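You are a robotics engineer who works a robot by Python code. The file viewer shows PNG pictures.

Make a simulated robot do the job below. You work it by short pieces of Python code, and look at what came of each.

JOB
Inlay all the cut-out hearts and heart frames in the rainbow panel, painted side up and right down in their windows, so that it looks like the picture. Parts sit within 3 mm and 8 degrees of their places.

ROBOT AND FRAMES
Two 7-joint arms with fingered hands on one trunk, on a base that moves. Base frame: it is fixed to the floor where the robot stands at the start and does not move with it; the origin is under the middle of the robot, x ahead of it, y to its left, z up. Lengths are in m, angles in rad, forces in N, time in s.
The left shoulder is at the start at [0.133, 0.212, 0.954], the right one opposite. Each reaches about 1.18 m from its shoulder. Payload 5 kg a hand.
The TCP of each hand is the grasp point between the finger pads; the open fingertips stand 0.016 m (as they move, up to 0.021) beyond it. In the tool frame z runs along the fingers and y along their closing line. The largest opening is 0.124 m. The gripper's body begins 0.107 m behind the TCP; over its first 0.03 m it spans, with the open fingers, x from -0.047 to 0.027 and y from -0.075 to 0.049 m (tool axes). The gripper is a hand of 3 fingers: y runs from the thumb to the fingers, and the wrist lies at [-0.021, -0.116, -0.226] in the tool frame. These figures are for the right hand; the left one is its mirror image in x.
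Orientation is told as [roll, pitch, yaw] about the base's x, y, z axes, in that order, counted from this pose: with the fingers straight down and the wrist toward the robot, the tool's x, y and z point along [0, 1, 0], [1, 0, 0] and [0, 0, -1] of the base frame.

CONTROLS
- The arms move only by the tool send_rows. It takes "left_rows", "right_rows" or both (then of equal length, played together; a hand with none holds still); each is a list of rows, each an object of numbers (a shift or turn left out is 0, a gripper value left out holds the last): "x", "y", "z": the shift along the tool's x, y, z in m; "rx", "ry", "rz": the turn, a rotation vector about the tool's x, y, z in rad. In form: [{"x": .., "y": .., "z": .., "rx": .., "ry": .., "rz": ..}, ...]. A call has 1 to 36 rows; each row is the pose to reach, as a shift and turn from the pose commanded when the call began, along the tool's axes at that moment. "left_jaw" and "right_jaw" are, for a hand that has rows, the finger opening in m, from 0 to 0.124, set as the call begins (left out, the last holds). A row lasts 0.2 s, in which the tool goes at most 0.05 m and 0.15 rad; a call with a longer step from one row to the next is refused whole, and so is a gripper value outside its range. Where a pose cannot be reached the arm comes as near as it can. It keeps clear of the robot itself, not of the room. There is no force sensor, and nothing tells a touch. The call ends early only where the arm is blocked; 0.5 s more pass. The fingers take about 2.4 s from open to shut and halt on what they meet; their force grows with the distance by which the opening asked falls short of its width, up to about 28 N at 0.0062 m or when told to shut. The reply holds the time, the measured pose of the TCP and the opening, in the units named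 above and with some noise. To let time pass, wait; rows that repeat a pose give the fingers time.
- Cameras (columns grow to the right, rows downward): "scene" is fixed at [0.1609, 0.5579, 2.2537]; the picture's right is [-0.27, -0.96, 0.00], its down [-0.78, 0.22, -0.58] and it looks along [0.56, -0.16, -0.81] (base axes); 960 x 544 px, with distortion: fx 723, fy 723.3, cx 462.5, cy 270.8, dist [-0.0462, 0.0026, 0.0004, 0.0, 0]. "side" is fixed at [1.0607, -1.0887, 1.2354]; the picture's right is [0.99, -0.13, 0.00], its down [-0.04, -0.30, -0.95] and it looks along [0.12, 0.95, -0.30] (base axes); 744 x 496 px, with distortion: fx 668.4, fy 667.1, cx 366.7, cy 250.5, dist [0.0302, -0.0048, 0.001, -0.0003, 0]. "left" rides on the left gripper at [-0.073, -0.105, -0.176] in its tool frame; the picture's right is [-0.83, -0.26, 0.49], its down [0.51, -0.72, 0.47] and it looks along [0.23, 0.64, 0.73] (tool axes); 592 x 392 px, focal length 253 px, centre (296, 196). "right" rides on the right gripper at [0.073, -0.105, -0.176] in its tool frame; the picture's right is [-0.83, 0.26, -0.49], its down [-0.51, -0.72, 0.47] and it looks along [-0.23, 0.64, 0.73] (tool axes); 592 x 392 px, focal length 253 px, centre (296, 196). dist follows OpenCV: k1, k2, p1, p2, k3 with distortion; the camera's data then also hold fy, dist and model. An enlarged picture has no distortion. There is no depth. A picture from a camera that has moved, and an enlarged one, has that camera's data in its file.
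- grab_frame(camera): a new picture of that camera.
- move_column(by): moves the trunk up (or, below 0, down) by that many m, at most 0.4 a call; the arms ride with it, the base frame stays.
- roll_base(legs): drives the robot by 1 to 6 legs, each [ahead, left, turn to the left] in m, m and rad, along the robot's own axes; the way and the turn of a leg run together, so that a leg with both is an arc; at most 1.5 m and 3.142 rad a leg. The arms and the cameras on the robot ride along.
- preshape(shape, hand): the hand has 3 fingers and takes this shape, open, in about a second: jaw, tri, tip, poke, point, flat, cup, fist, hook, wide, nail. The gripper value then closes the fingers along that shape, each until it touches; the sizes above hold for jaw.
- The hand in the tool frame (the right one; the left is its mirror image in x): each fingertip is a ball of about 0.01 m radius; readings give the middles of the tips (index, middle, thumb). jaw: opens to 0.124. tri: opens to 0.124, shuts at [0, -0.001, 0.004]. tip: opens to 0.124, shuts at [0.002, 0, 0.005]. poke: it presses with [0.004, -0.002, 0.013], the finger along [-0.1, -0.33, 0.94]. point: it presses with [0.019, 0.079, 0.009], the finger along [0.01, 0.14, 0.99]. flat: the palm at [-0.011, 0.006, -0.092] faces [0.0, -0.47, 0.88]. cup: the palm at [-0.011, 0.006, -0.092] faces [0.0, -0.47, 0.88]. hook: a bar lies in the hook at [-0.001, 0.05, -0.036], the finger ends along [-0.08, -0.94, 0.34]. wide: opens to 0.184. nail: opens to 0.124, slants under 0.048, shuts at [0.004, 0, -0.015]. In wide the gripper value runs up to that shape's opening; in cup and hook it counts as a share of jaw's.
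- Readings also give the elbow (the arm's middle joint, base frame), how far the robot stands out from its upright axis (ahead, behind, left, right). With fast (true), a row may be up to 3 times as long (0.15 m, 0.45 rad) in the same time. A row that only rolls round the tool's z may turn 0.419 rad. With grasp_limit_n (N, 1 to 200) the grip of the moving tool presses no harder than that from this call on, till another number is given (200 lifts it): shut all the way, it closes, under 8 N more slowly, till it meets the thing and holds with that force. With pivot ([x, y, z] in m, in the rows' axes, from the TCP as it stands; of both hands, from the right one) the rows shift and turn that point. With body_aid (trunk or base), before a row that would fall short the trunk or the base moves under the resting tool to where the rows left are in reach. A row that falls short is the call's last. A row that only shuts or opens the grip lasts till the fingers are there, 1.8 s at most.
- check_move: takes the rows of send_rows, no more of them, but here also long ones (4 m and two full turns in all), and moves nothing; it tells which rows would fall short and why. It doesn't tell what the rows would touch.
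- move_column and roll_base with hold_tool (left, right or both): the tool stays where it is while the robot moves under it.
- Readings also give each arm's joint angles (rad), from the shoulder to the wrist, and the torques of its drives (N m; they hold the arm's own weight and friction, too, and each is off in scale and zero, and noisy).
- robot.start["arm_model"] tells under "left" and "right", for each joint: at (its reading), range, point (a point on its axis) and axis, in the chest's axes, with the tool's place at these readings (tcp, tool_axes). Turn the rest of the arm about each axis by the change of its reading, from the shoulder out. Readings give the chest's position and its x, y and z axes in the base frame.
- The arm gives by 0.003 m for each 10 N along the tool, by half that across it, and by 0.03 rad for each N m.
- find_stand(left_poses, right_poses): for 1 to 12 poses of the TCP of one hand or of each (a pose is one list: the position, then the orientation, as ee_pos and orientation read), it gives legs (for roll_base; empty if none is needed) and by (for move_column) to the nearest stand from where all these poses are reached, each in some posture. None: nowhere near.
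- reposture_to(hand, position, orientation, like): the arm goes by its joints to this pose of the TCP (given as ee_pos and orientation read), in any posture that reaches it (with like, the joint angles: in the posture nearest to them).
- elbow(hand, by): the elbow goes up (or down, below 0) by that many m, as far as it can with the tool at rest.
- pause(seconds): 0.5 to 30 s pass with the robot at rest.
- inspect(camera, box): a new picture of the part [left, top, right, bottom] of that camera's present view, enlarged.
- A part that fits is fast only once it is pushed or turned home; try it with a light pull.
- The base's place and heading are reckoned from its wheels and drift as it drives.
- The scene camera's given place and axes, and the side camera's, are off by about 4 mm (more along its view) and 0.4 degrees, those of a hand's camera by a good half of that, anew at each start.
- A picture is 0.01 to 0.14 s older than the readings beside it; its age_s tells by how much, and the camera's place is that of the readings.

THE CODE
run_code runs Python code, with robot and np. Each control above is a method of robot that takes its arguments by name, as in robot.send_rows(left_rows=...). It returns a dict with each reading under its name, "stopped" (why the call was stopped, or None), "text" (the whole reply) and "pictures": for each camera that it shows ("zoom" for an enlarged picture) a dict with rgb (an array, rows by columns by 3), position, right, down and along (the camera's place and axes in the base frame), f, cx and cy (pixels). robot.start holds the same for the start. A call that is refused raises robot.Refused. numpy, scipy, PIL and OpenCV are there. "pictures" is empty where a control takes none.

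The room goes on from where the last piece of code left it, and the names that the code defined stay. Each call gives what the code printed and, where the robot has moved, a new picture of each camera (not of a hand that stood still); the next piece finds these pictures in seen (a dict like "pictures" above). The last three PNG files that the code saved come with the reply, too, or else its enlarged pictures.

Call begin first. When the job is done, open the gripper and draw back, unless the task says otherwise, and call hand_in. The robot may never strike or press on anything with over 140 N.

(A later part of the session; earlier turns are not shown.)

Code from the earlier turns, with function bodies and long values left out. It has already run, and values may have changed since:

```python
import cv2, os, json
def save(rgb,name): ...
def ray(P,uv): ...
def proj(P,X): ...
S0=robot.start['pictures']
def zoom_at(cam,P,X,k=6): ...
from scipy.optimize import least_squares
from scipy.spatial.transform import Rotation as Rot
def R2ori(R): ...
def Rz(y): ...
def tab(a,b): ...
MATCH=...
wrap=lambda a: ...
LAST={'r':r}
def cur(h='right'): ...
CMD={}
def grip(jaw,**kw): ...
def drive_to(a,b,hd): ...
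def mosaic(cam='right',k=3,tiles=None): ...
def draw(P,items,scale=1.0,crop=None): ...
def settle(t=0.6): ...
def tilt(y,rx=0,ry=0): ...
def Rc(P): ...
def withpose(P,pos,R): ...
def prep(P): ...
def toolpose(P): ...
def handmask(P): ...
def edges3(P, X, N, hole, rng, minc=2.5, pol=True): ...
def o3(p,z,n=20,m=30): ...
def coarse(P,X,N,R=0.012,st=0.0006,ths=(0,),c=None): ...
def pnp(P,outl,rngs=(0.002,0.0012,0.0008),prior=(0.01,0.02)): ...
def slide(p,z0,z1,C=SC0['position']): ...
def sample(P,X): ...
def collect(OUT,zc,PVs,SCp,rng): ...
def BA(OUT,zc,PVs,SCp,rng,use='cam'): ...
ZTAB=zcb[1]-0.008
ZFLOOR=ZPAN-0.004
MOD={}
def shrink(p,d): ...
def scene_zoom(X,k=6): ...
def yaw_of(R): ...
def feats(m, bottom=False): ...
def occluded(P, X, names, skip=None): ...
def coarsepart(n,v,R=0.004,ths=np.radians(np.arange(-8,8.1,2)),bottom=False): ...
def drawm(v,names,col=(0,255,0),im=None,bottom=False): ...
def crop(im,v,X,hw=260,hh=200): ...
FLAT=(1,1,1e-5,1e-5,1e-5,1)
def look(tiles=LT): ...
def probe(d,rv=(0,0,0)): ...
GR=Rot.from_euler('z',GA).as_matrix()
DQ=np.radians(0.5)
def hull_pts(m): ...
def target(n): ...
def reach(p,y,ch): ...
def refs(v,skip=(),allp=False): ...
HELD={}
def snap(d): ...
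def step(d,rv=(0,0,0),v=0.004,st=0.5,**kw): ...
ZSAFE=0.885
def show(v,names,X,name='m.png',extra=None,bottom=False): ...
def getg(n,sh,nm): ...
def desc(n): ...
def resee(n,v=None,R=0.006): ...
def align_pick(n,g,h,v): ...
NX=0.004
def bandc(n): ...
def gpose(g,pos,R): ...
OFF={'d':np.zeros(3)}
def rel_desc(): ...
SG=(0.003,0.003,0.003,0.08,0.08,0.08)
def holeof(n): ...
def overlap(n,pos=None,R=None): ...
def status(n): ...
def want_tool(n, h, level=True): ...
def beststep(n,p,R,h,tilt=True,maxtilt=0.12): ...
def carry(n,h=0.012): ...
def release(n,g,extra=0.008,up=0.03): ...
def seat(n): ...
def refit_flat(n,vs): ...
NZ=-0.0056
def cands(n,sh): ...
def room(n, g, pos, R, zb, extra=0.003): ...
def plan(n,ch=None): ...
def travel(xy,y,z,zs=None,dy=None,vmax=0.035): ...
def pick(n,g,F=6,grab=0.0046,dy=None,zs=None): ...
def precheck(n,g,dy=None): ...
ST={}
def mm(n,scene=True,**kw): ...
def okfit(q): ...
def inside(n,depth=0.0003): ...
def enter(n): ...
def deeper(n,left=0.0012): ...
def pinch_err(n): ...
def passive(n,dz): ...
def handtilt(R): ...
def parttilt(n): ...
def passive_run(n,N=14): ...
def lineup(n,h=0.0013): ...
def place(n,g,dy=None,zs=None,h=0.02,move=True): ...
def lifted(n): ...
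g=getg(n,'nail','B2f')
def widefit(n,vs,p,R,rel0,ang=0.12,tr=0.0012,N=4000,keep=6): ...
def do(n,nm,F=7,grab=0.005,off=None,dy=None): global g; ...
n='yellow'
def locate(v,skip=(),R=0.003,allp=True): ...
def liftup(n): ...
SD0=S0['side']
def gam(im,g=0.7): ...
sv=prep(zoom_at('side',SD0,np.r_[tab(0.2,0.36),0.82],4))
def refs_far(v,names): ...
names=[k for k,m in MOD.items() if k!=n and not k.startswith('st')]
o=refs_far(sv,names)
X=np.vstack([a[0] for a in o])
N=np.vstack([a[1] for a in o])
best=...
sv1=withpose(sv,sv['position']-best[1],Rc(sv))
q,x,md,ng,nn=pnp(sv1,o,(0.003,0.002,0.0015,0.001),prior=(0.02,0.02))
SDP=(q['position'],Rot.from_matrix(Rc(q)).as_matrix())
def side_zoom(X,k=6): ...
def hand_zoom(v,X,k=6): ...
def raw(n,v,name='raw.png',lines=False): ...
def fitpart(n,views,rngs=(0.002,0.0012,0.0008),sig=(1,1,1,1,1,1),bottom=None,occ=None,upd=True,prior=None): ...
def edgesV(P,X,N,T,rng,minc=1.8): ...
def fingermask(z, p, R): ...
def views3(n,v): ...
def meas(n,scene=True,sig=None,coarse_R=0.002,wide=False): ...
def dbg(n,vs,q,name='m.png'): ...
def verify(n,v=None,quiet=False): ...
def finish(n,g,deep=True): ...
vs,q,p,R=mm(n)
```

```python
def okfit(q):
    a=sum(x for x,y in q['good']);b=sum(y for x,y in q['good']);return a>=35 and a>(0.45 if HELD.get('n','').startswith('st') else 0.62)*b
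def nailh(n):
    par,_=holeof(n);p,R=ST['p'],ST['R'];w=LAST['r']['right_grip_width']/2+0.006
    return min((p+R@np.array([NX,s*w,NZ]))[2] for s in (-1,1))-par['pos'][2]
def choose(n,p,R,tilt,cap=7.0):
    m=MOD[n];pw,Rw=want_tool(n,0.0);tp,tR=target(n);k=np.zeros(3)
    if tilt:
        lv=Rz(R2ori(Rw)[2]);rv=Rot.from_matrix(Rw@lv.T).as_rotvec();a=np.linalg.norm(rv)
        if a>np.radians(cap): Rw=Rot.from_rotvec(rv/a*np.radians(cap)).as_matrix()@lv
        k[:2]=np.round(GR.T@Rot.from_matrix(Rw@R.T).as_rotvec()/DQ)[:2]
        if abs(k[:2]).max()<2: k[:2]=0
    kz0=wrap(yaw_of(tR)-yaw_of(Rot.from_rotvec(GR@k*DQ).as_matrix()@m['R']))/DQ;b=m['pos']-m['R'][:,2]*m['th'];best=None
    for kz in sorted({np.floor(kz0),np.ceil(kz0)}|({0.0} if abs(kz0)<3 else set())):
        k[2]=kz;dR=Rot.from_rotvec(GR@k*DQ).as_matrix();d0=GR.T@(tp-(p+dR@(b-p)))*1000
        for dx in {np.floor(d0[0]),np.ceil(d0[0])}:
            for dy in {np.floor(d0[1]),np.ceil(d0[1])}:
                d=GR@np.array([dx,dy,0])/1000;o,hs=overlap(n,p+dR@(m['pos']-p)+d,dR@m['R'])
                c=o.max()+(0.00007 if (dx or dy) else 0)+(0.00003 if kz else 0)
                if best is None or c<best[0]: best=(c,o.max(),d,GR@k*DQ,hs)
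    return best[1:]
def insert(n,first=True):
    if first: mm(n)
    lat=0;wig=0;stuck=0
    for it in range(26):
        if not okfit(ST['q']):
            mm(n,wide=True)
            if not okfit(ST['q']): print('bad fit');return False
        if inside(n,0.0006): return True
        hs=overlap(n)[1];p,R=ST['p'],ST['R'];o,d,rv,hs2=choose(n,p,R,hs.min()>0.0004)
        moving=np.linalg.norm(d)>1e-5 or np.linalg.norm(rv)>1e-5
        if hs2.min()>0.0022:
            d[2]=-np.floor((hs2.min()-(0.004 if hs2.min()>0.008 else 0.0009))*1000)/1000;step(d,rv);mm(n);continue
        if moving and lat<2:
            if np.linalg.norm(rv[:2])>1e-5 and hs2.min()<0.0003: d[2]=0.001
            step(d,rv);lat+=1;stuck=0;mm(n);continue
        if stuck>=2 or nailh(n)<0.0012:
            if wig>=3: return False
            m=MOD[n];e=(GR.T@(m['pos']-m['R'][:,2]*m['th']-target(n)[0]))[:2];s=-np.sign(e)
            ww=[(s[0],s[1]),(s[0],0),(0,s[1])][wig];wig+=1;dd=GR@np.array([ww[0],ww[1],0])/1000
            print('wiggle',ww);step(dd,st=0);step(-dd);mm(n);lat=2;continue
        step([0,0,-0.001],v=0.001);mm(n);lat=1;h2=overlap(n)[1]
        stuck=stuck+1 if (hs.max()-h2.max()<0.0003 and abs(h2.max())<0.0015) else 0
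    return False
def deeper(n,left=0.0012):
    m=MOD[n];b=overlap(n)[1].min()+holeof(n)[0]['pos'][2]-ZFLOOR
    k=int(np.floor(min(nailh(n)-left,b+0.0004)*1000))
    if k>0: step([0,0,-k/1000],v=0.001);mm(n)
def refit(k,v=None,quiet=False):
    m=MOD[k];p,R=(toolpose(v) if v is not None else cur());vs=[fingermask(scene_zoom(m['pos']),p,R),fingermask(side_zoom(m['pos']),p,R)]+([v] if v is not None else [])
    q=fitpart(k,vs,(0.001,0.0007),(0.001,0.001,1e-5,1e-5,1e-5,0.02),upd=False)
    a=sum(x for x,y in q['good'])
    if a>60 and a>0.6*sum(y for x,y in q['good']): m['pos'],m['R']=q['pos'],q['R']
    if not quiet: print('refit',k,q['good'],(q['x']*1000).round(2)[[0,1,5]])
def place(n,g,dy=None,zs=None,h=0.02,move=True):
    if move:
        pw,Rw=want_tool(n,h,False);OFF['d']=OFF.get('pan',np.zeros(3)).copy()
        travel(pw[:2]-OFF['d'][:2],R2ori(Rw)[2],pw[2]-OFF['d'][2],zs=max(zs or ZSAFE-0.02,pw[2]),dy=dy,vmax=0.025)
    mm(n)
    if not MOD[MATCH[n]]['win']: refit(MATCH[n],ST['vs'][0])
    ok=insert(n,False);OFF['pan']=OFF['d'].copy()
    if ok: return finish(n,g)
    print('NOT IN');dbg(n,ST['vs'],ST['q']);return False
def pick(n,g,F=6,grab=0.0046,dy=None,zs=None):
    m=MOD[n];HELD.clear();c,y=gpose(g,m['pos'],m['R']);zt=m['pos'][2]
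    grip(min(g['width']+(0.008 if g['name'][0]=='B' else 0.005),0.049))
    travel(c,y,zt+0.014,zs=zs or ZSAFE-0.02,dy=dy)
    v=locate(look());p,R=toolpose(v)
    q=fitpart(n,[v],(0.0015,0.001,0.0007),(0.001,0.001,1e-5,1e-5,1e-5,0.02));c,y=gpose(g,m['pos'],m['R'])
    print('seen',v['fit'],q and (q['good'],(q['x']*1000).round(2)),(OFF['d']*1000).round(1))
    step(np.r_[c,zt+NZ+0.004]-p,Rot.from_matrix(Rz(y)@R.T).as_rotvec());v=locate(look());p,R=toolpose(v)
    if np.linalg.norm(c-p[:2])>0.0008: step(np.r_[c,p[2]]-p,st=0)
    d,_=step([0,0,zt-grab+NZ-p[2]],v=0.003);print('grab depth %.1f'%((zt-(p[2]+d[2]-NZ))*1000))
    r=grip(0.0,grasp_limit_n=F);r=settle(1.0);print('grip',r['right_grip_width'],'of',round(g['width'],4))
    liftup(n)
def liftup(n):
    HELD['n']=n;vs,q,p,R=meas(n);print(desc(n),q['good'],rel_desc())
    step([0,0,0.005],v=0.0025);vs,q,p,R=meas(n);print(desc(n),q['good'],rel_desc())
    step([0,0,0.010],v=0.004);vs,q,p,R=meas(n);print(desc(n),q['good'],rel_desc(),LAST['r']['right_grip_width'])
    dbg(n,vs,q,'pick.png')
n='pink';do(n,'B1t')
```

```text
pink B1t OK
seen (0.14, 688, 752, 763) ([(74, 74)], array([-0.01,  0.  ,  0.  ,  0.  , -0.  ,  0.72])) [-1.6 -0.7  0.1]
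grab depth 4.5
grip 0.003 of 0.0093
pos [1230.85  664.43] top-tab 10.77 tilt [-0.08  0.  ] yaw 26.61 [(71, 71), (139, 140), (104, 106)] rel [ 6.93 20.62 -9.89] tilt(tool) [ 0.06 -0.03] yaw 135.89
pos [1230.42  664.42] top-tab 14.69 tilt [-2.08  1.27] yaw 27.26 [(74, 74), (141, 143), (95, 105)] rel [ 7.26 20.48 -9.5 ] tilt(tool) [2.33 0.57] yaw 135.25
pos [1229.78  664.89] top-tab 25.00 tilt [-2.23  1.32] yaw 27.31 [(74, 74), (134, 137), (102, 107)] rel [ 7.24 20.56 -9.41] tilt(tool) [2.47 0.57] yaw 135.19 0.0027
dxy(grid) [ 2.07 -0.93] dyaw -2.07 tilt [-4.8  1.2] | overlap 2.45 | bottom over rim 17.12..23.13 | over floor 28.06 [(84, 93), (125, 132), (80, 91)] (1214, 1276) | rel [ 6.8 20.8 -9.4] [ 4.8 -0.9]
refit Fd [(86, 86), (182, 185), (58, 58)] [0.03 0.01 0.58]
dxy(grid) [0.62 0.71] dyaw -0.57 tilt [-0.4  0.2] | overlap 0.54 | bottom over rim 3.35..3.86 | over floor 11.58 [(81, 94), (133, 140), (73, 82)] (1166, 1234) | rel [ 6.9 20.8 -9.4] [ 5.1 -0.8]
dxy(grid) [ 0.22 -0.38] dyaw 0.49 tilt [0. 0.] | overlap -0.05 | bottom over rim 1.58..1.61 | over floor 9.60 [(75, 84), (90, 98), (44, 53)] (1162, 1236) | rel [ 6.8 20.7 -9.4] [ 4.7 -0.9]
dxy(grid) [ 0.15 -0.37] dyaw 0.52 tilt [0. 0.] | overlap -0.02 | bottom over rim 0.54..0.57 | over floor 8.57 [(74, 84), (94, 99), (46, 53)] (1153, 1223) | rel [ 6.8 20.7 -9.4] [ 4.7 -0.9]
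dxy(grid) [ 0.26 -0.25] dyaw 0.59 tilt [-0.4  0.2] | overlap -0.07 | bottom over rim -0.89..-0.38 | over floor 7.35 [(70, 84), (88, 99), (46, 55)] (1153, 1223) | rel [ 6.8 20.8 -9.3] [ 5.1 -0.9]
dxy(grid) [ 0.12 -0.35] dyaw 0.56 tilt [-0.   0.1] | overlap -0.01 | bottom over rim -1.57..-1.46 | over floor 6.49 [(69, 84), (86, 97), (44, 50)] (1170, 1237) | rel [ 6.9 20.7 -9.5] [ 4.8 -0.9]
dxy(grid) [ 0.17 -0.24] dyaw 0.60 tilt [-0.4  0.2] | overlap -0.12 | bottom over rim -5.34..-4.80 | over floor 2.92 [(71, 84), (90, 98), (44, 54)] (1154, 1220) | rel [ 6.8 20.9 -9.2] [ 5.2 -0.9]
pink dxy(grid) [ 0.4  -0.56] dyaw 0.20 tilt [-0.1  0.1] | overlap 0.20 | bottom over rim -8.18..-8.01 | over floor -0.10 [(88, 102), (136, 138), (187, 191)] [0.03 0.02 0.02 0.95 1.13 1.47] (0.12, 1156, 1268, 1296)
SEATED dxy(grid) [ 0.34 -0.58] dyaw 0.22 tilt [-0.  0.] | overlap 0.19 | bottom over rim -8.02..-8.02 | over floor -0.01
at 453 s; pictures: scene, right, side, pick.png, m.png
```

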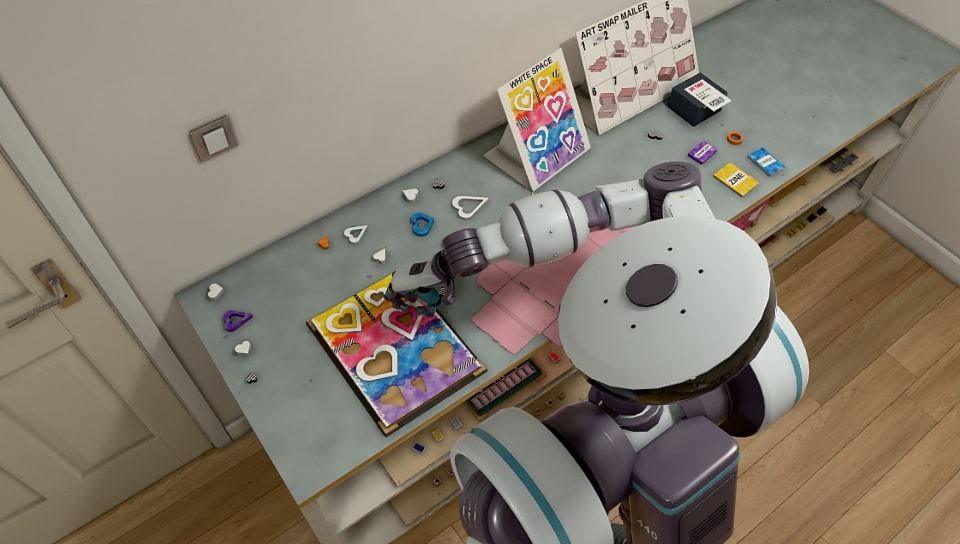

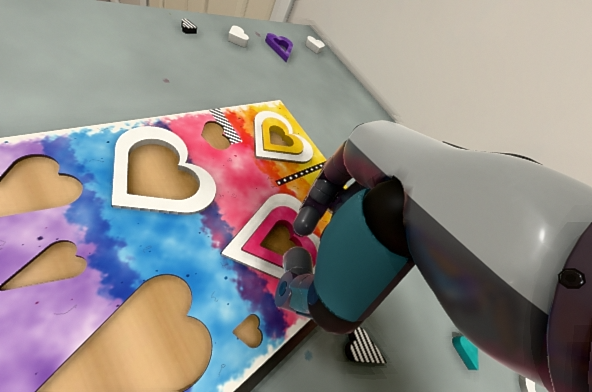

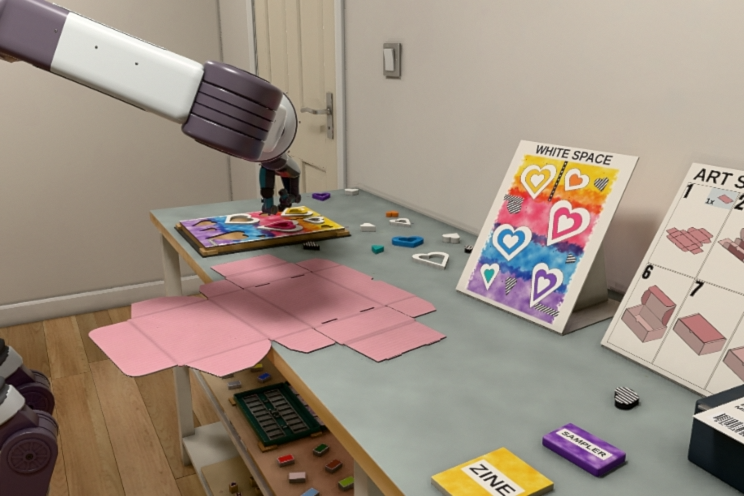

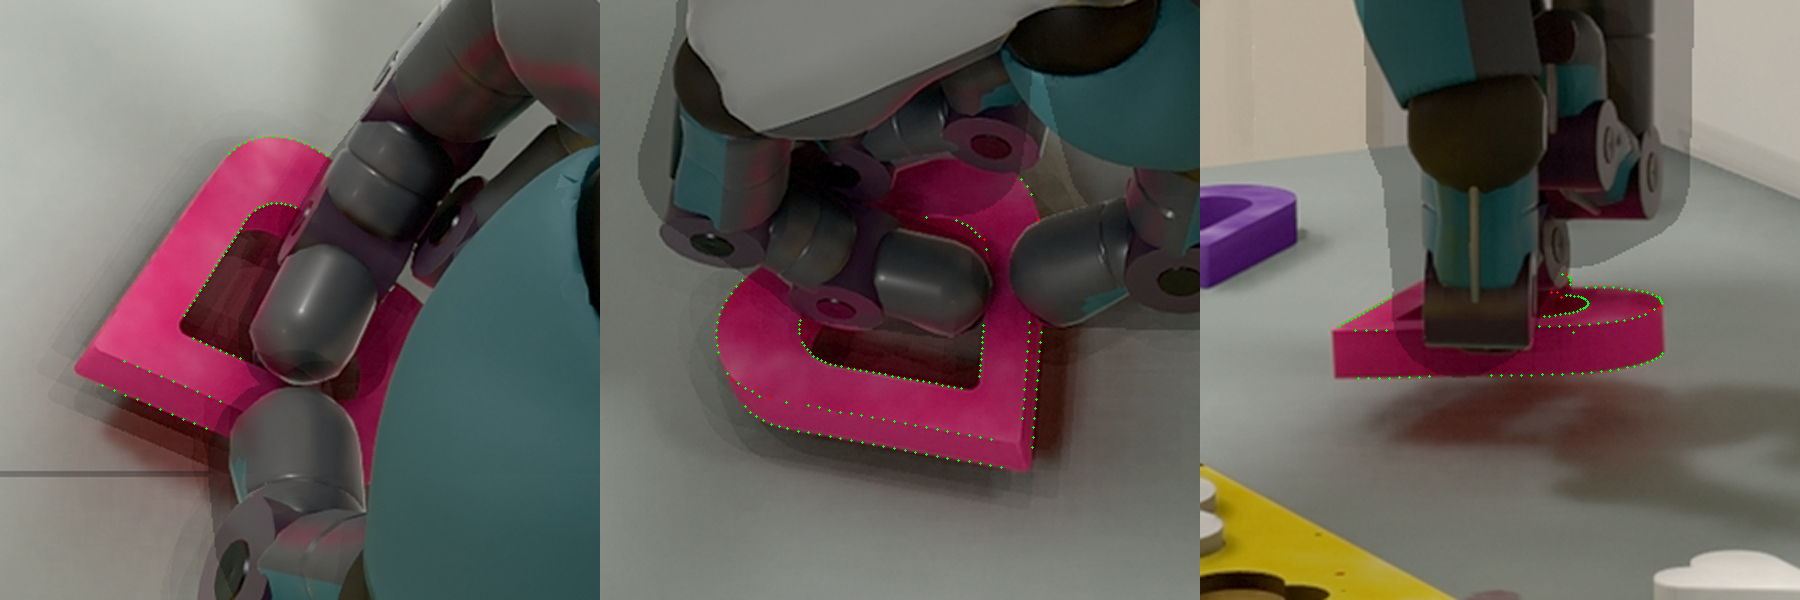

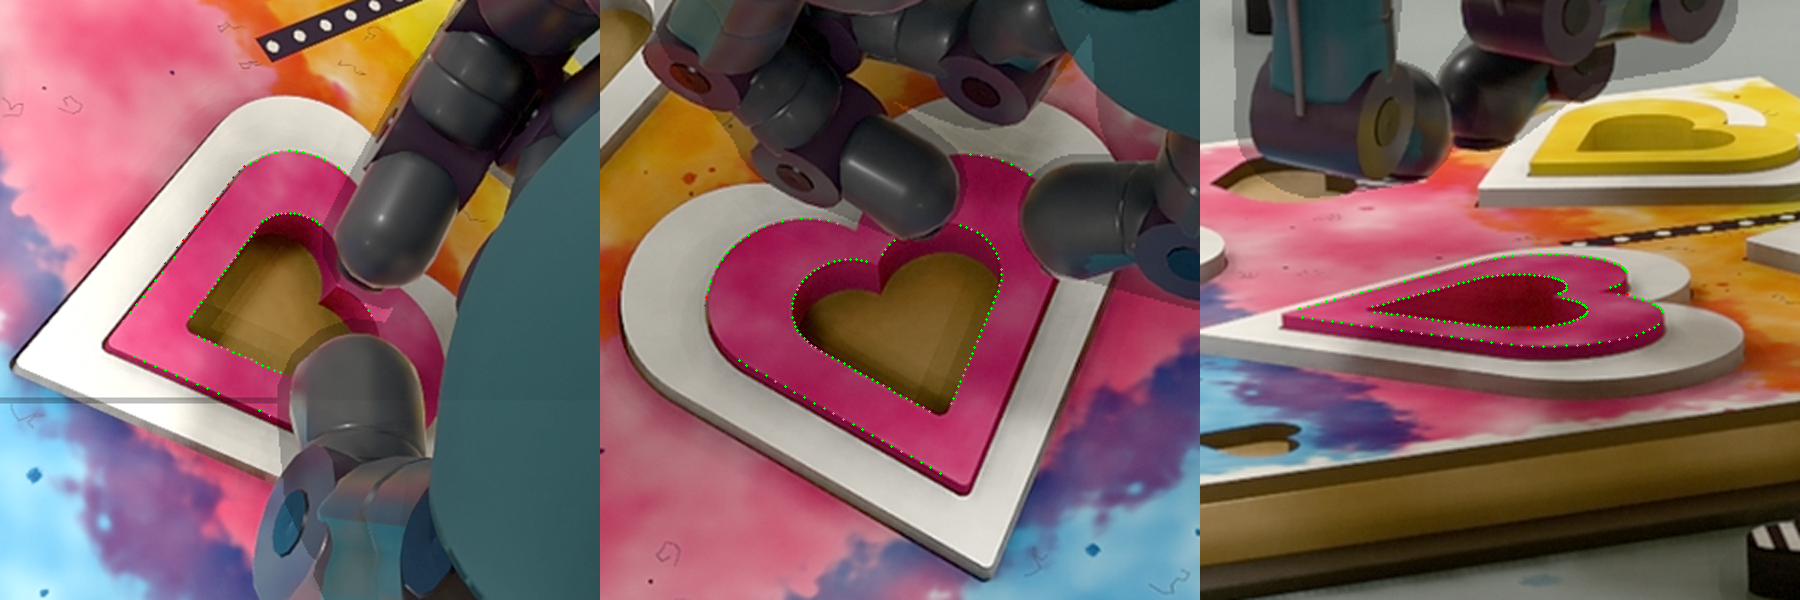

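```python
def refit_all(quiet=True):
    for k,m in MOD.items():
        if m['placed']: refit(k,quiet=quiet)
refit_all()
n='wh2';g=getg(n,'nail','S1t')
if precheck(n,g): pick(n,g,F=5,grab=0.005)
```

```text
wh2 S1t OK
seen (0.08, 54, 56, 57) ([(54, 56)], array([-0.01, -0.  , -0.  , -0.  , -0.  , -0.3 ])) [-0.6 -2.9 -0. ]
grab depth 5.4
grip 0.0046 of 0.032
pos [1083.74  821.62] top-tab 11.89 tilt [-6.85 -4.33] yaw 0.96 [(11, 25), (16, 44), (54, 72)] rel [ 1.68 -3.09 -9.2 ] tilt(tool) [ 4.97 -6.69] yaw 162.59
pos [1082.77  819.72] top-tab 13.68 tilt [-10.49  -6.15] yaw -0.03 [(14, 25), (17, 42), (52, 91)] rel [ 2.34 -6.   -6.87] tilt(tool) [ 7.97 -9.41] yaw 163.59
pos [1080.05  816.87] top-tab 21.58 tilt [-13.49 -11.94] yaw -5.73 [(12, 34), (21, 49), (41, 70)] rel [  4.3  -10.22  -3.89] tilt(tool) [  9.22 -15.8 ] yaw 169.32 0.0
at 470 s; pictures: scene, right, side, pick.png
```

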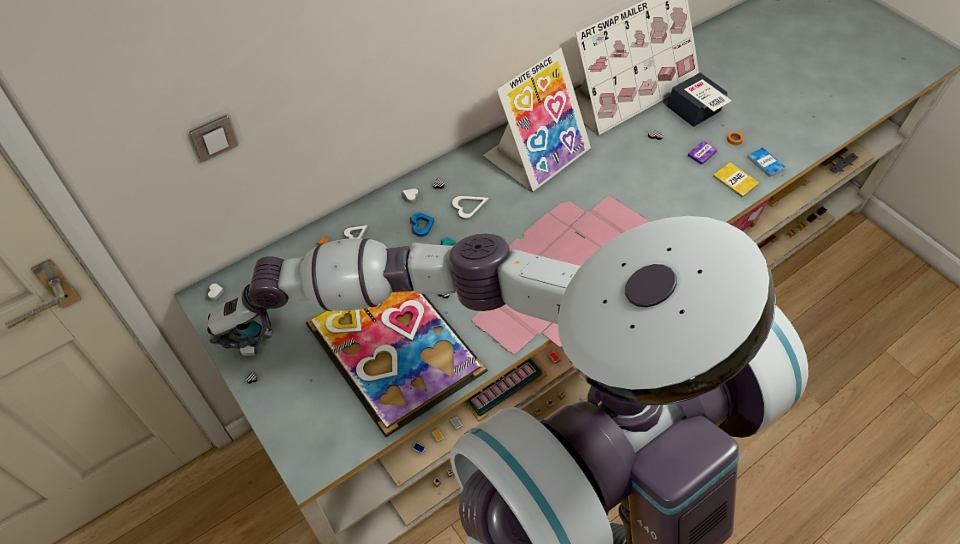

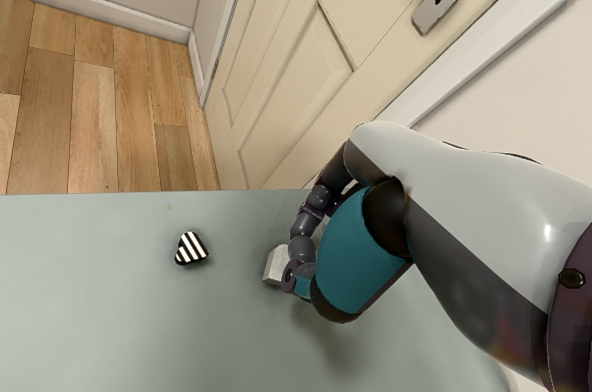

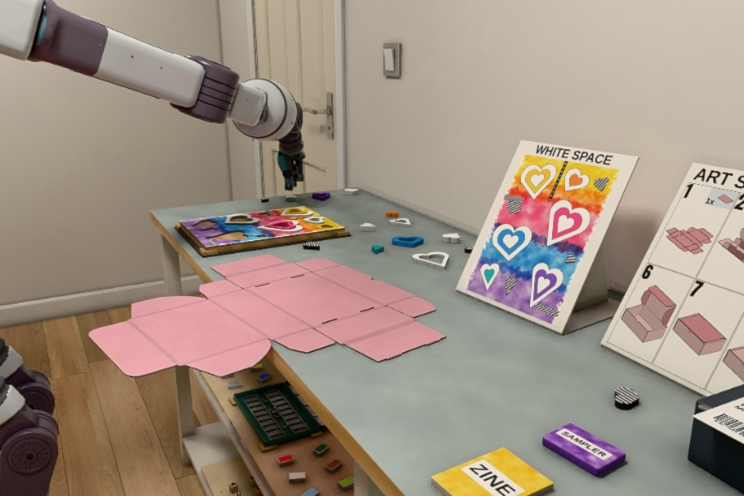

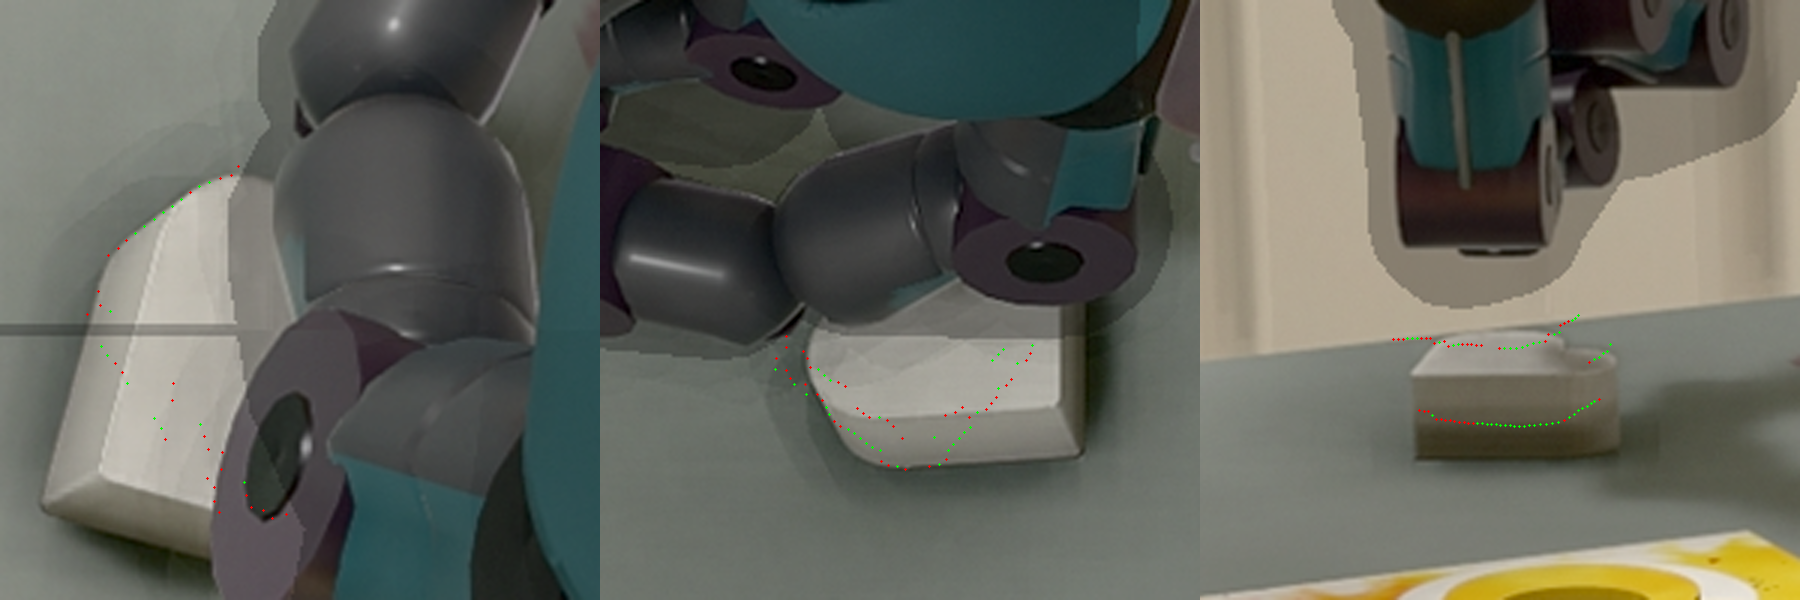

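```python
HELD.clear();step([0,0,0.02],v=0.01);grip(0.04)
def find(n,xy=None,R=0.025,yaw=None,dth=180,v=None):
    m=MOD[n];xy=m['pos'][:2] if xy is None else np.array(xy);m['pos']=np.r_[xy,ZTAB+m['th']];y0=yaw_of(m['R']) if yaw is None else yaw
    m['R']=Rot.from_euler('z',y0).as_matrix();p,Rr=cur();s=fingermask(scene_zoom(m['pos']),p+OFF['d'],Rr) if v is None else v
    F=feats(m,True);X=np.vstack([f[0] for f in F])[::3];N=np.vstack([f[1] for f in F])[::3];isb=np.concatenate([np.full(len(f[0]),f[3]) for f in F])[::3]
    gq=np.arange(-R,R+1e-9,0.001);dx,dy=np.meshgrid(gq,gq);d=np.c_[dx.ravel(),dy.ravel(),0*dx.ravel()];res=[]
    for th in y0+np.radians(np.arange(-dth,dth+0.1,4)):
        Rm=Rot.from_euler('z',th).as_matrix();X1=X@Rm.T+m['pos'];N1=N@Rm.T;dv=s['position']-X1;k=~isb|((dv*N1).sum(1)>0.1*np.linalg.norm(dv,axis=1))
        Y=X1[k][None]+d[:,None];a,o1,_=sample(s,Y+0.001*N1[k]);b,o2,_=sample(s,Y-0.001*N1[k]);o=o1&o2
        sc=(np.sqrt(np.linalg.norm(a-b,axis=2))*o).sum(1)/(o.sum(1)+0.2*k.sum());res.append((sc.max(),d[sc.argmax()],th))
    res.sort(key=lambda t:-t[0]);base_=m['pos'].copy();best=None;sd=fingermask(side_zoom(base_+res[0][1]),p+OFF['d'],Rr)
    for sc,d,th in res[:4]:
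        m['pos']=base_+d;m['R']=Rot.from_euler('z',th).as_matrix();fitpart(n,[s],(0.0014,0.001),FLAT,bottom=True);q=fitpart(n,[s,sd],(0.001,0.0007),FLAT,bottom=True)
        t=sum(a for a,b in q['good'])
        if best is None or t>best[0]:best=(t,q)
    q=best[1];m['pos'],m['R']=q['pos'],q['R'];print('found',n,desc(n),q['good']);return [s,sd],q
vs,q=find(n,xy=(1.083,0.815),yaw=0.39,dth=40);dbg(n,vs,q)
g=getg(n,'nail','S1t');c,y=gpose(g,MOD[n]['pos'],MOD[n]['R']);zt=MOD[n]['pos'][2]
travel(c-OFF['d'][:2],y,zt+0.012,zs=CMD['p'][2])
v=locate(look());p,R=toolpose(v);print(v['fit'],OFF['d']*1000,(p-np.r_[c,zt])*1000,LAST['r']['right_fingertips'])
raw(n,v)
```

```text
found wh2 pos [1080.29  812.48] top-tab 13.99 tilt [-0. -0.] yaw 33.13 [(92, 124), (123, 134)]
(0.07, 52, 54, 58) [-0.2132 -2.6305  1.4055] [-2.5755 -2.9975 14.2365] [[0.0038, 0.0307, -0.0133], [-0.0133, -0.0047, -0.0562], [0.0021, -0.0313, -0.0169]]
at 475 s; pictures: scene, right, side, m.png, raw.png
```

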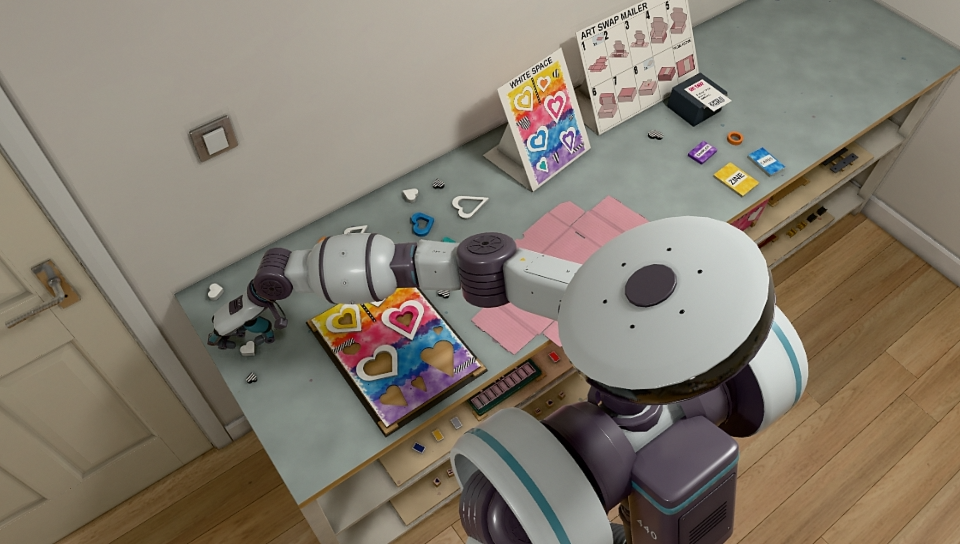

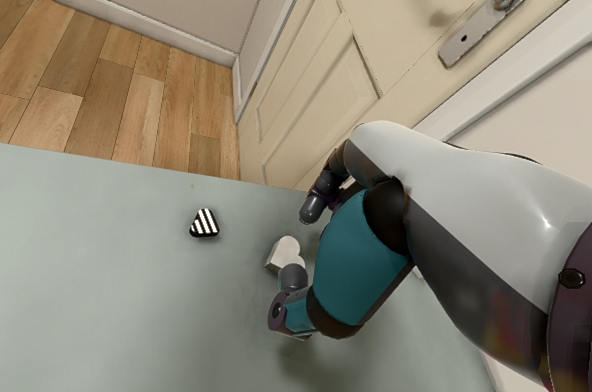

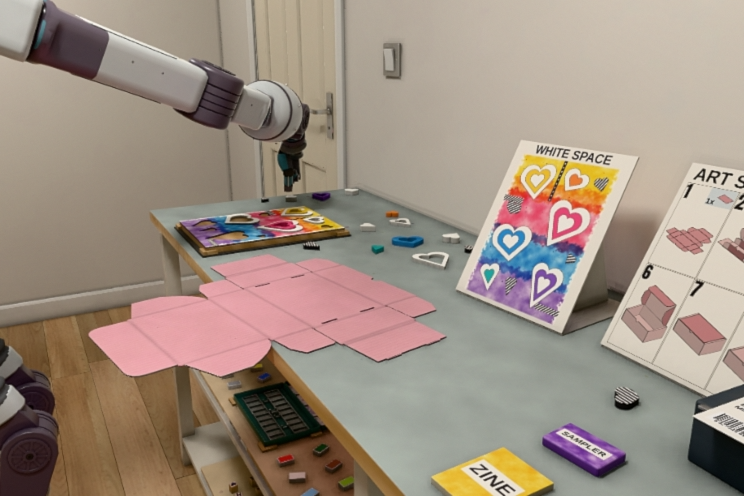

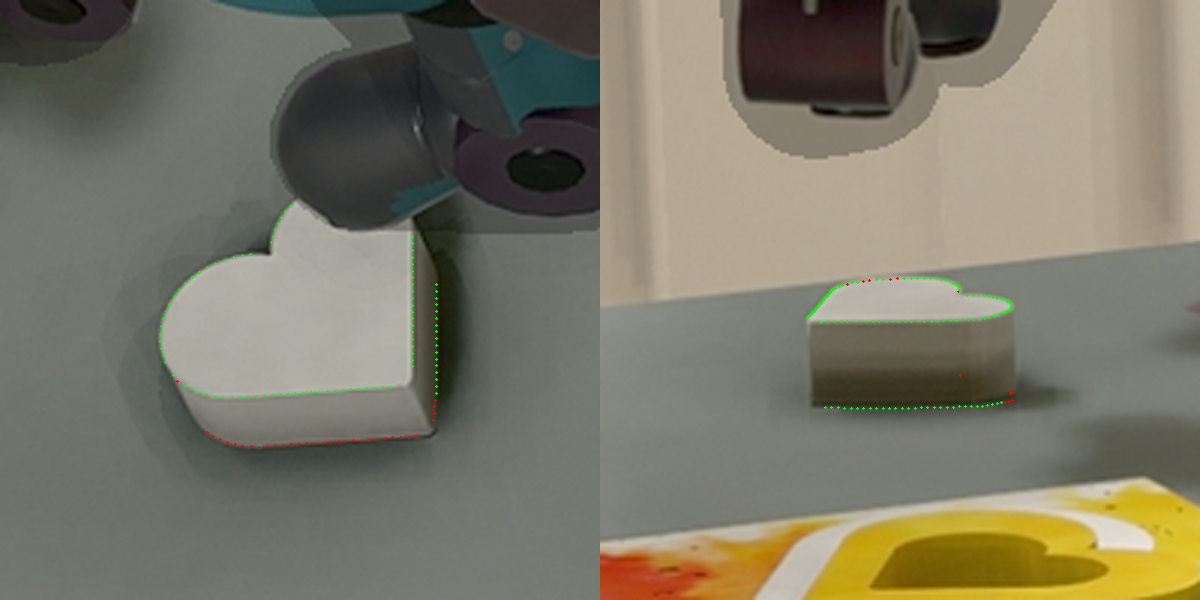

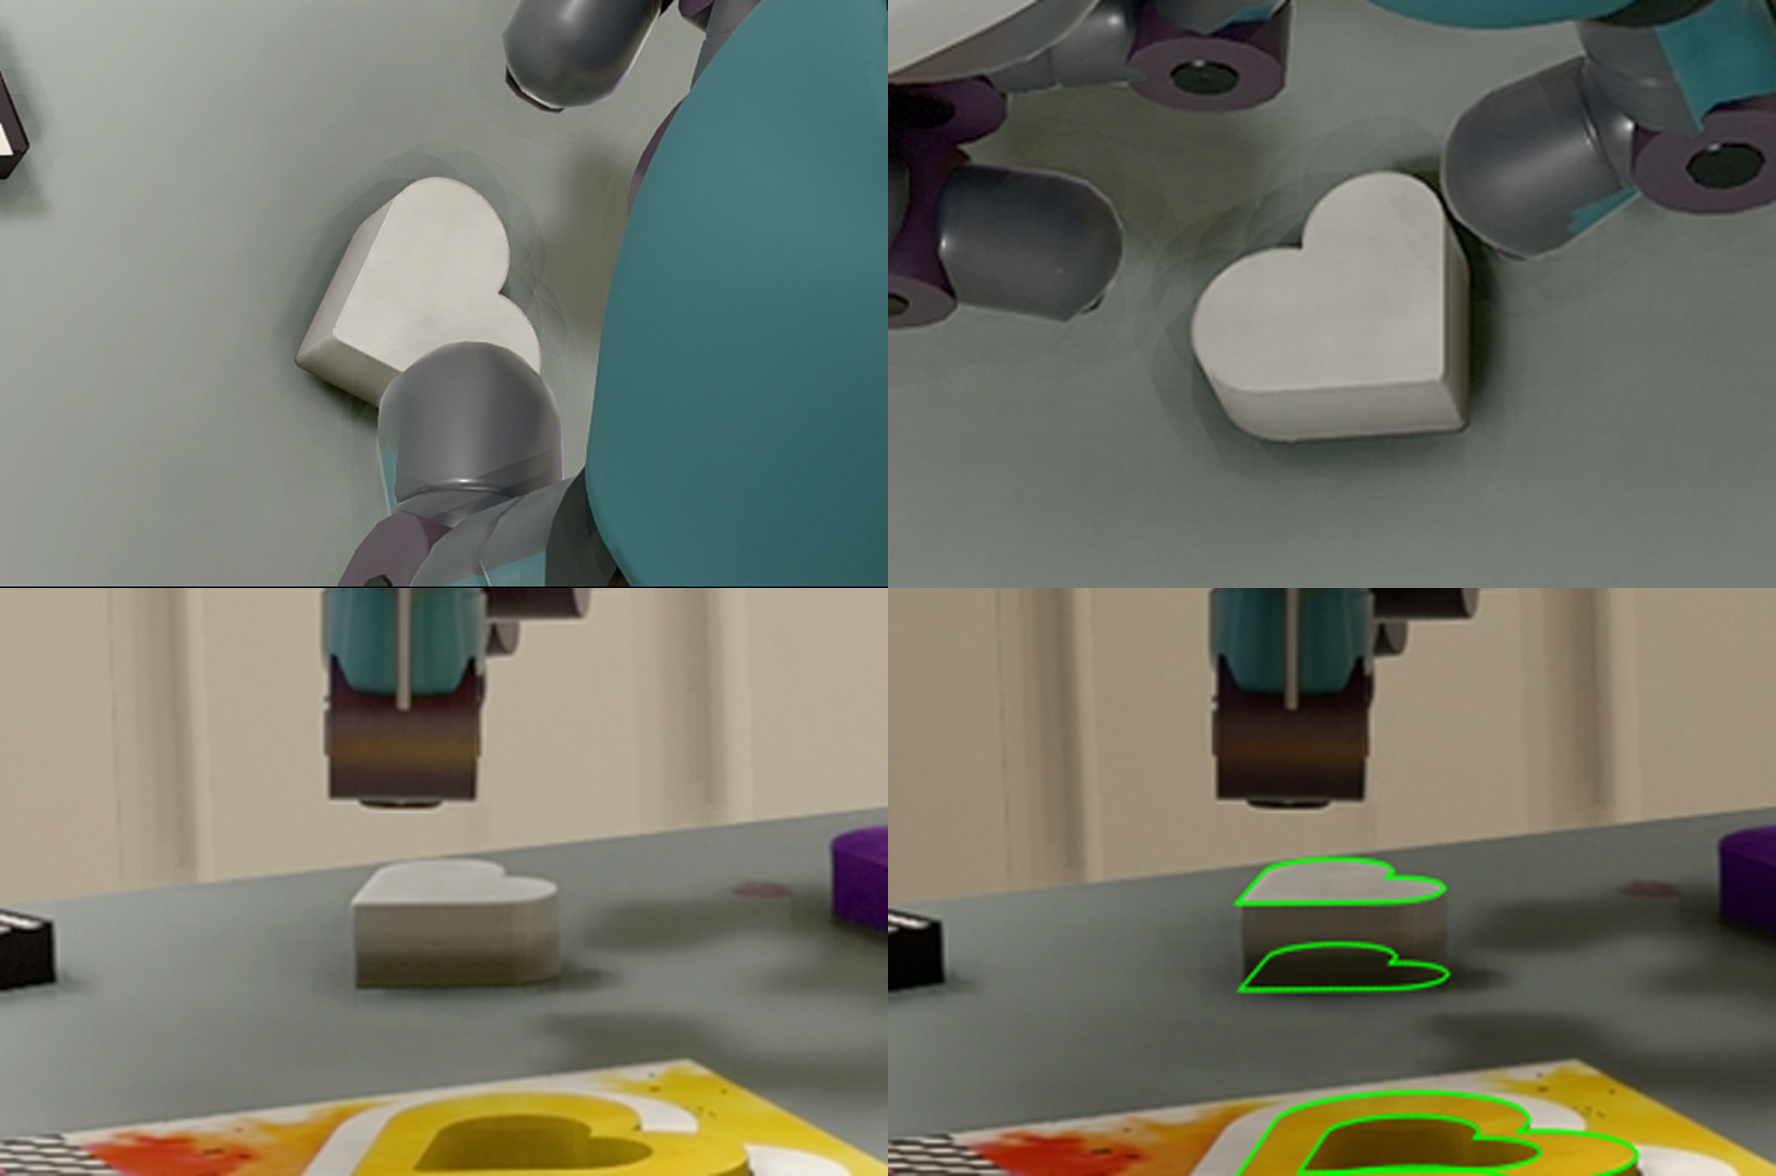

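```python
step(np.r_[c,zt+NZ+0.003]-p,Rot.from_matrix(Rz(y)@R.T).as_rotvec());v=locate(look());p,R=toolpose(v);print(v['fit'],OFF['d']*1000,(p-np.r_[c,zt])*1000)
step(np.r_[c,zt+NZ-0.0055]-p,v=0.003);v=locate(look());p,R=toolpose(v);print(v['fit'],OFF['d']*1000,(p-np.r_[c,zt])*1000)
HELD['n']=n;OFFk=OFF['d'].copy();tiles=[]
for wd in (None,0.033,0.029,0.025):
    if wd: grip(wd,grasp_limit_n=4);settle(0.6)
    vs,q,p,R=meas(n);r=LAST['r'];print(wd,r['right_grip_width'],r['right_fingertips'][0],r['right_fingertips'][2],'tcp',((np.array(r['right_ee_pos'])+OFFk-np.r_[c,zt])*1000).round(1),desc(n),q['good'],rel_desc())
    tiles.append(np.vstack([cv2.resize(gam(crop(z['rgb'],z,MOD[n]['pos'],110,90)),None,fx=2,fy=2,interpolation=cv2.INTER_CUBIC) for z in vs]))
save(np.hstack(tiles),'m.png')
```

```text
(0.15, 40, 42, 49) [ 1.0477  0.7054 -3.6438] [ 2.7124  3.7371 -8.2372]
(0.13, 44, 49, 52) [-1.26   -2.2009  0.756 ] [-2.0379 -2.5157 -6.4952]
None 0.0395 [0.0038, 0.0307, -0.0133] [0.0021, -0.0313, -0.0169] tcp [-2.3 -2.4 -6.7] pos [1080.2   812.54] top-tab 13.87 tilt [-0.96 -0.12] yaw 32.83 [(55, 71), (106, 146), (65, 71)] rel [ 0.08  0.7  -6.38] tilt(tool) [-0.03 -0.18] yaw 141.34
0.033 0.033 [0.0047, 0.026, -0.0144] [0.0025, -0.0266, -0.0158] tcp [-2.3 -2.4 -6.7] pos [1080.19  812.54] top-tab 13.88 tilt [-0.99 -0.26] yaw 32.83 [(37, 53), (87, 122), (65, 72)] rel [ 0.1   0.69 -6.38] tilt(tool) [-0.02 -0.32] yaw 141.35
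0.029 0.0296 [0.0036, 0.0237, -0.0146] [0.0028, -0.0245, -0.0169] tcp [-2.3 -2.4 -6.7] pos [1080.07  811.77] top-tab 13.89 tilt [-1.04 -0.45] yaw 33.59 [(33, 50), (72, 109), (65, 75)] rel [ 0.14 -0.09 -6.39] tilt(tool) [ 0.01 -0.51] yaw 140.59
0.025 0.0262 [0.0054, 0.0228, -0.014] [0.0026, -0.0238, -0.0174] tcp [-2.3 -2.4 -6.7] pos [1079.93  810.06] top-tab 13.84 tilt [-1.32 -0.4 ] yaw 34.26 [(39, 51), (73, 106), (51, 70)] rel [ 0.15 -1.8  -6.34] tilt(tool) [ 0.29 -0.49] yaw 139.92
at 483 s; pictures: scene, right, side, m.png
```

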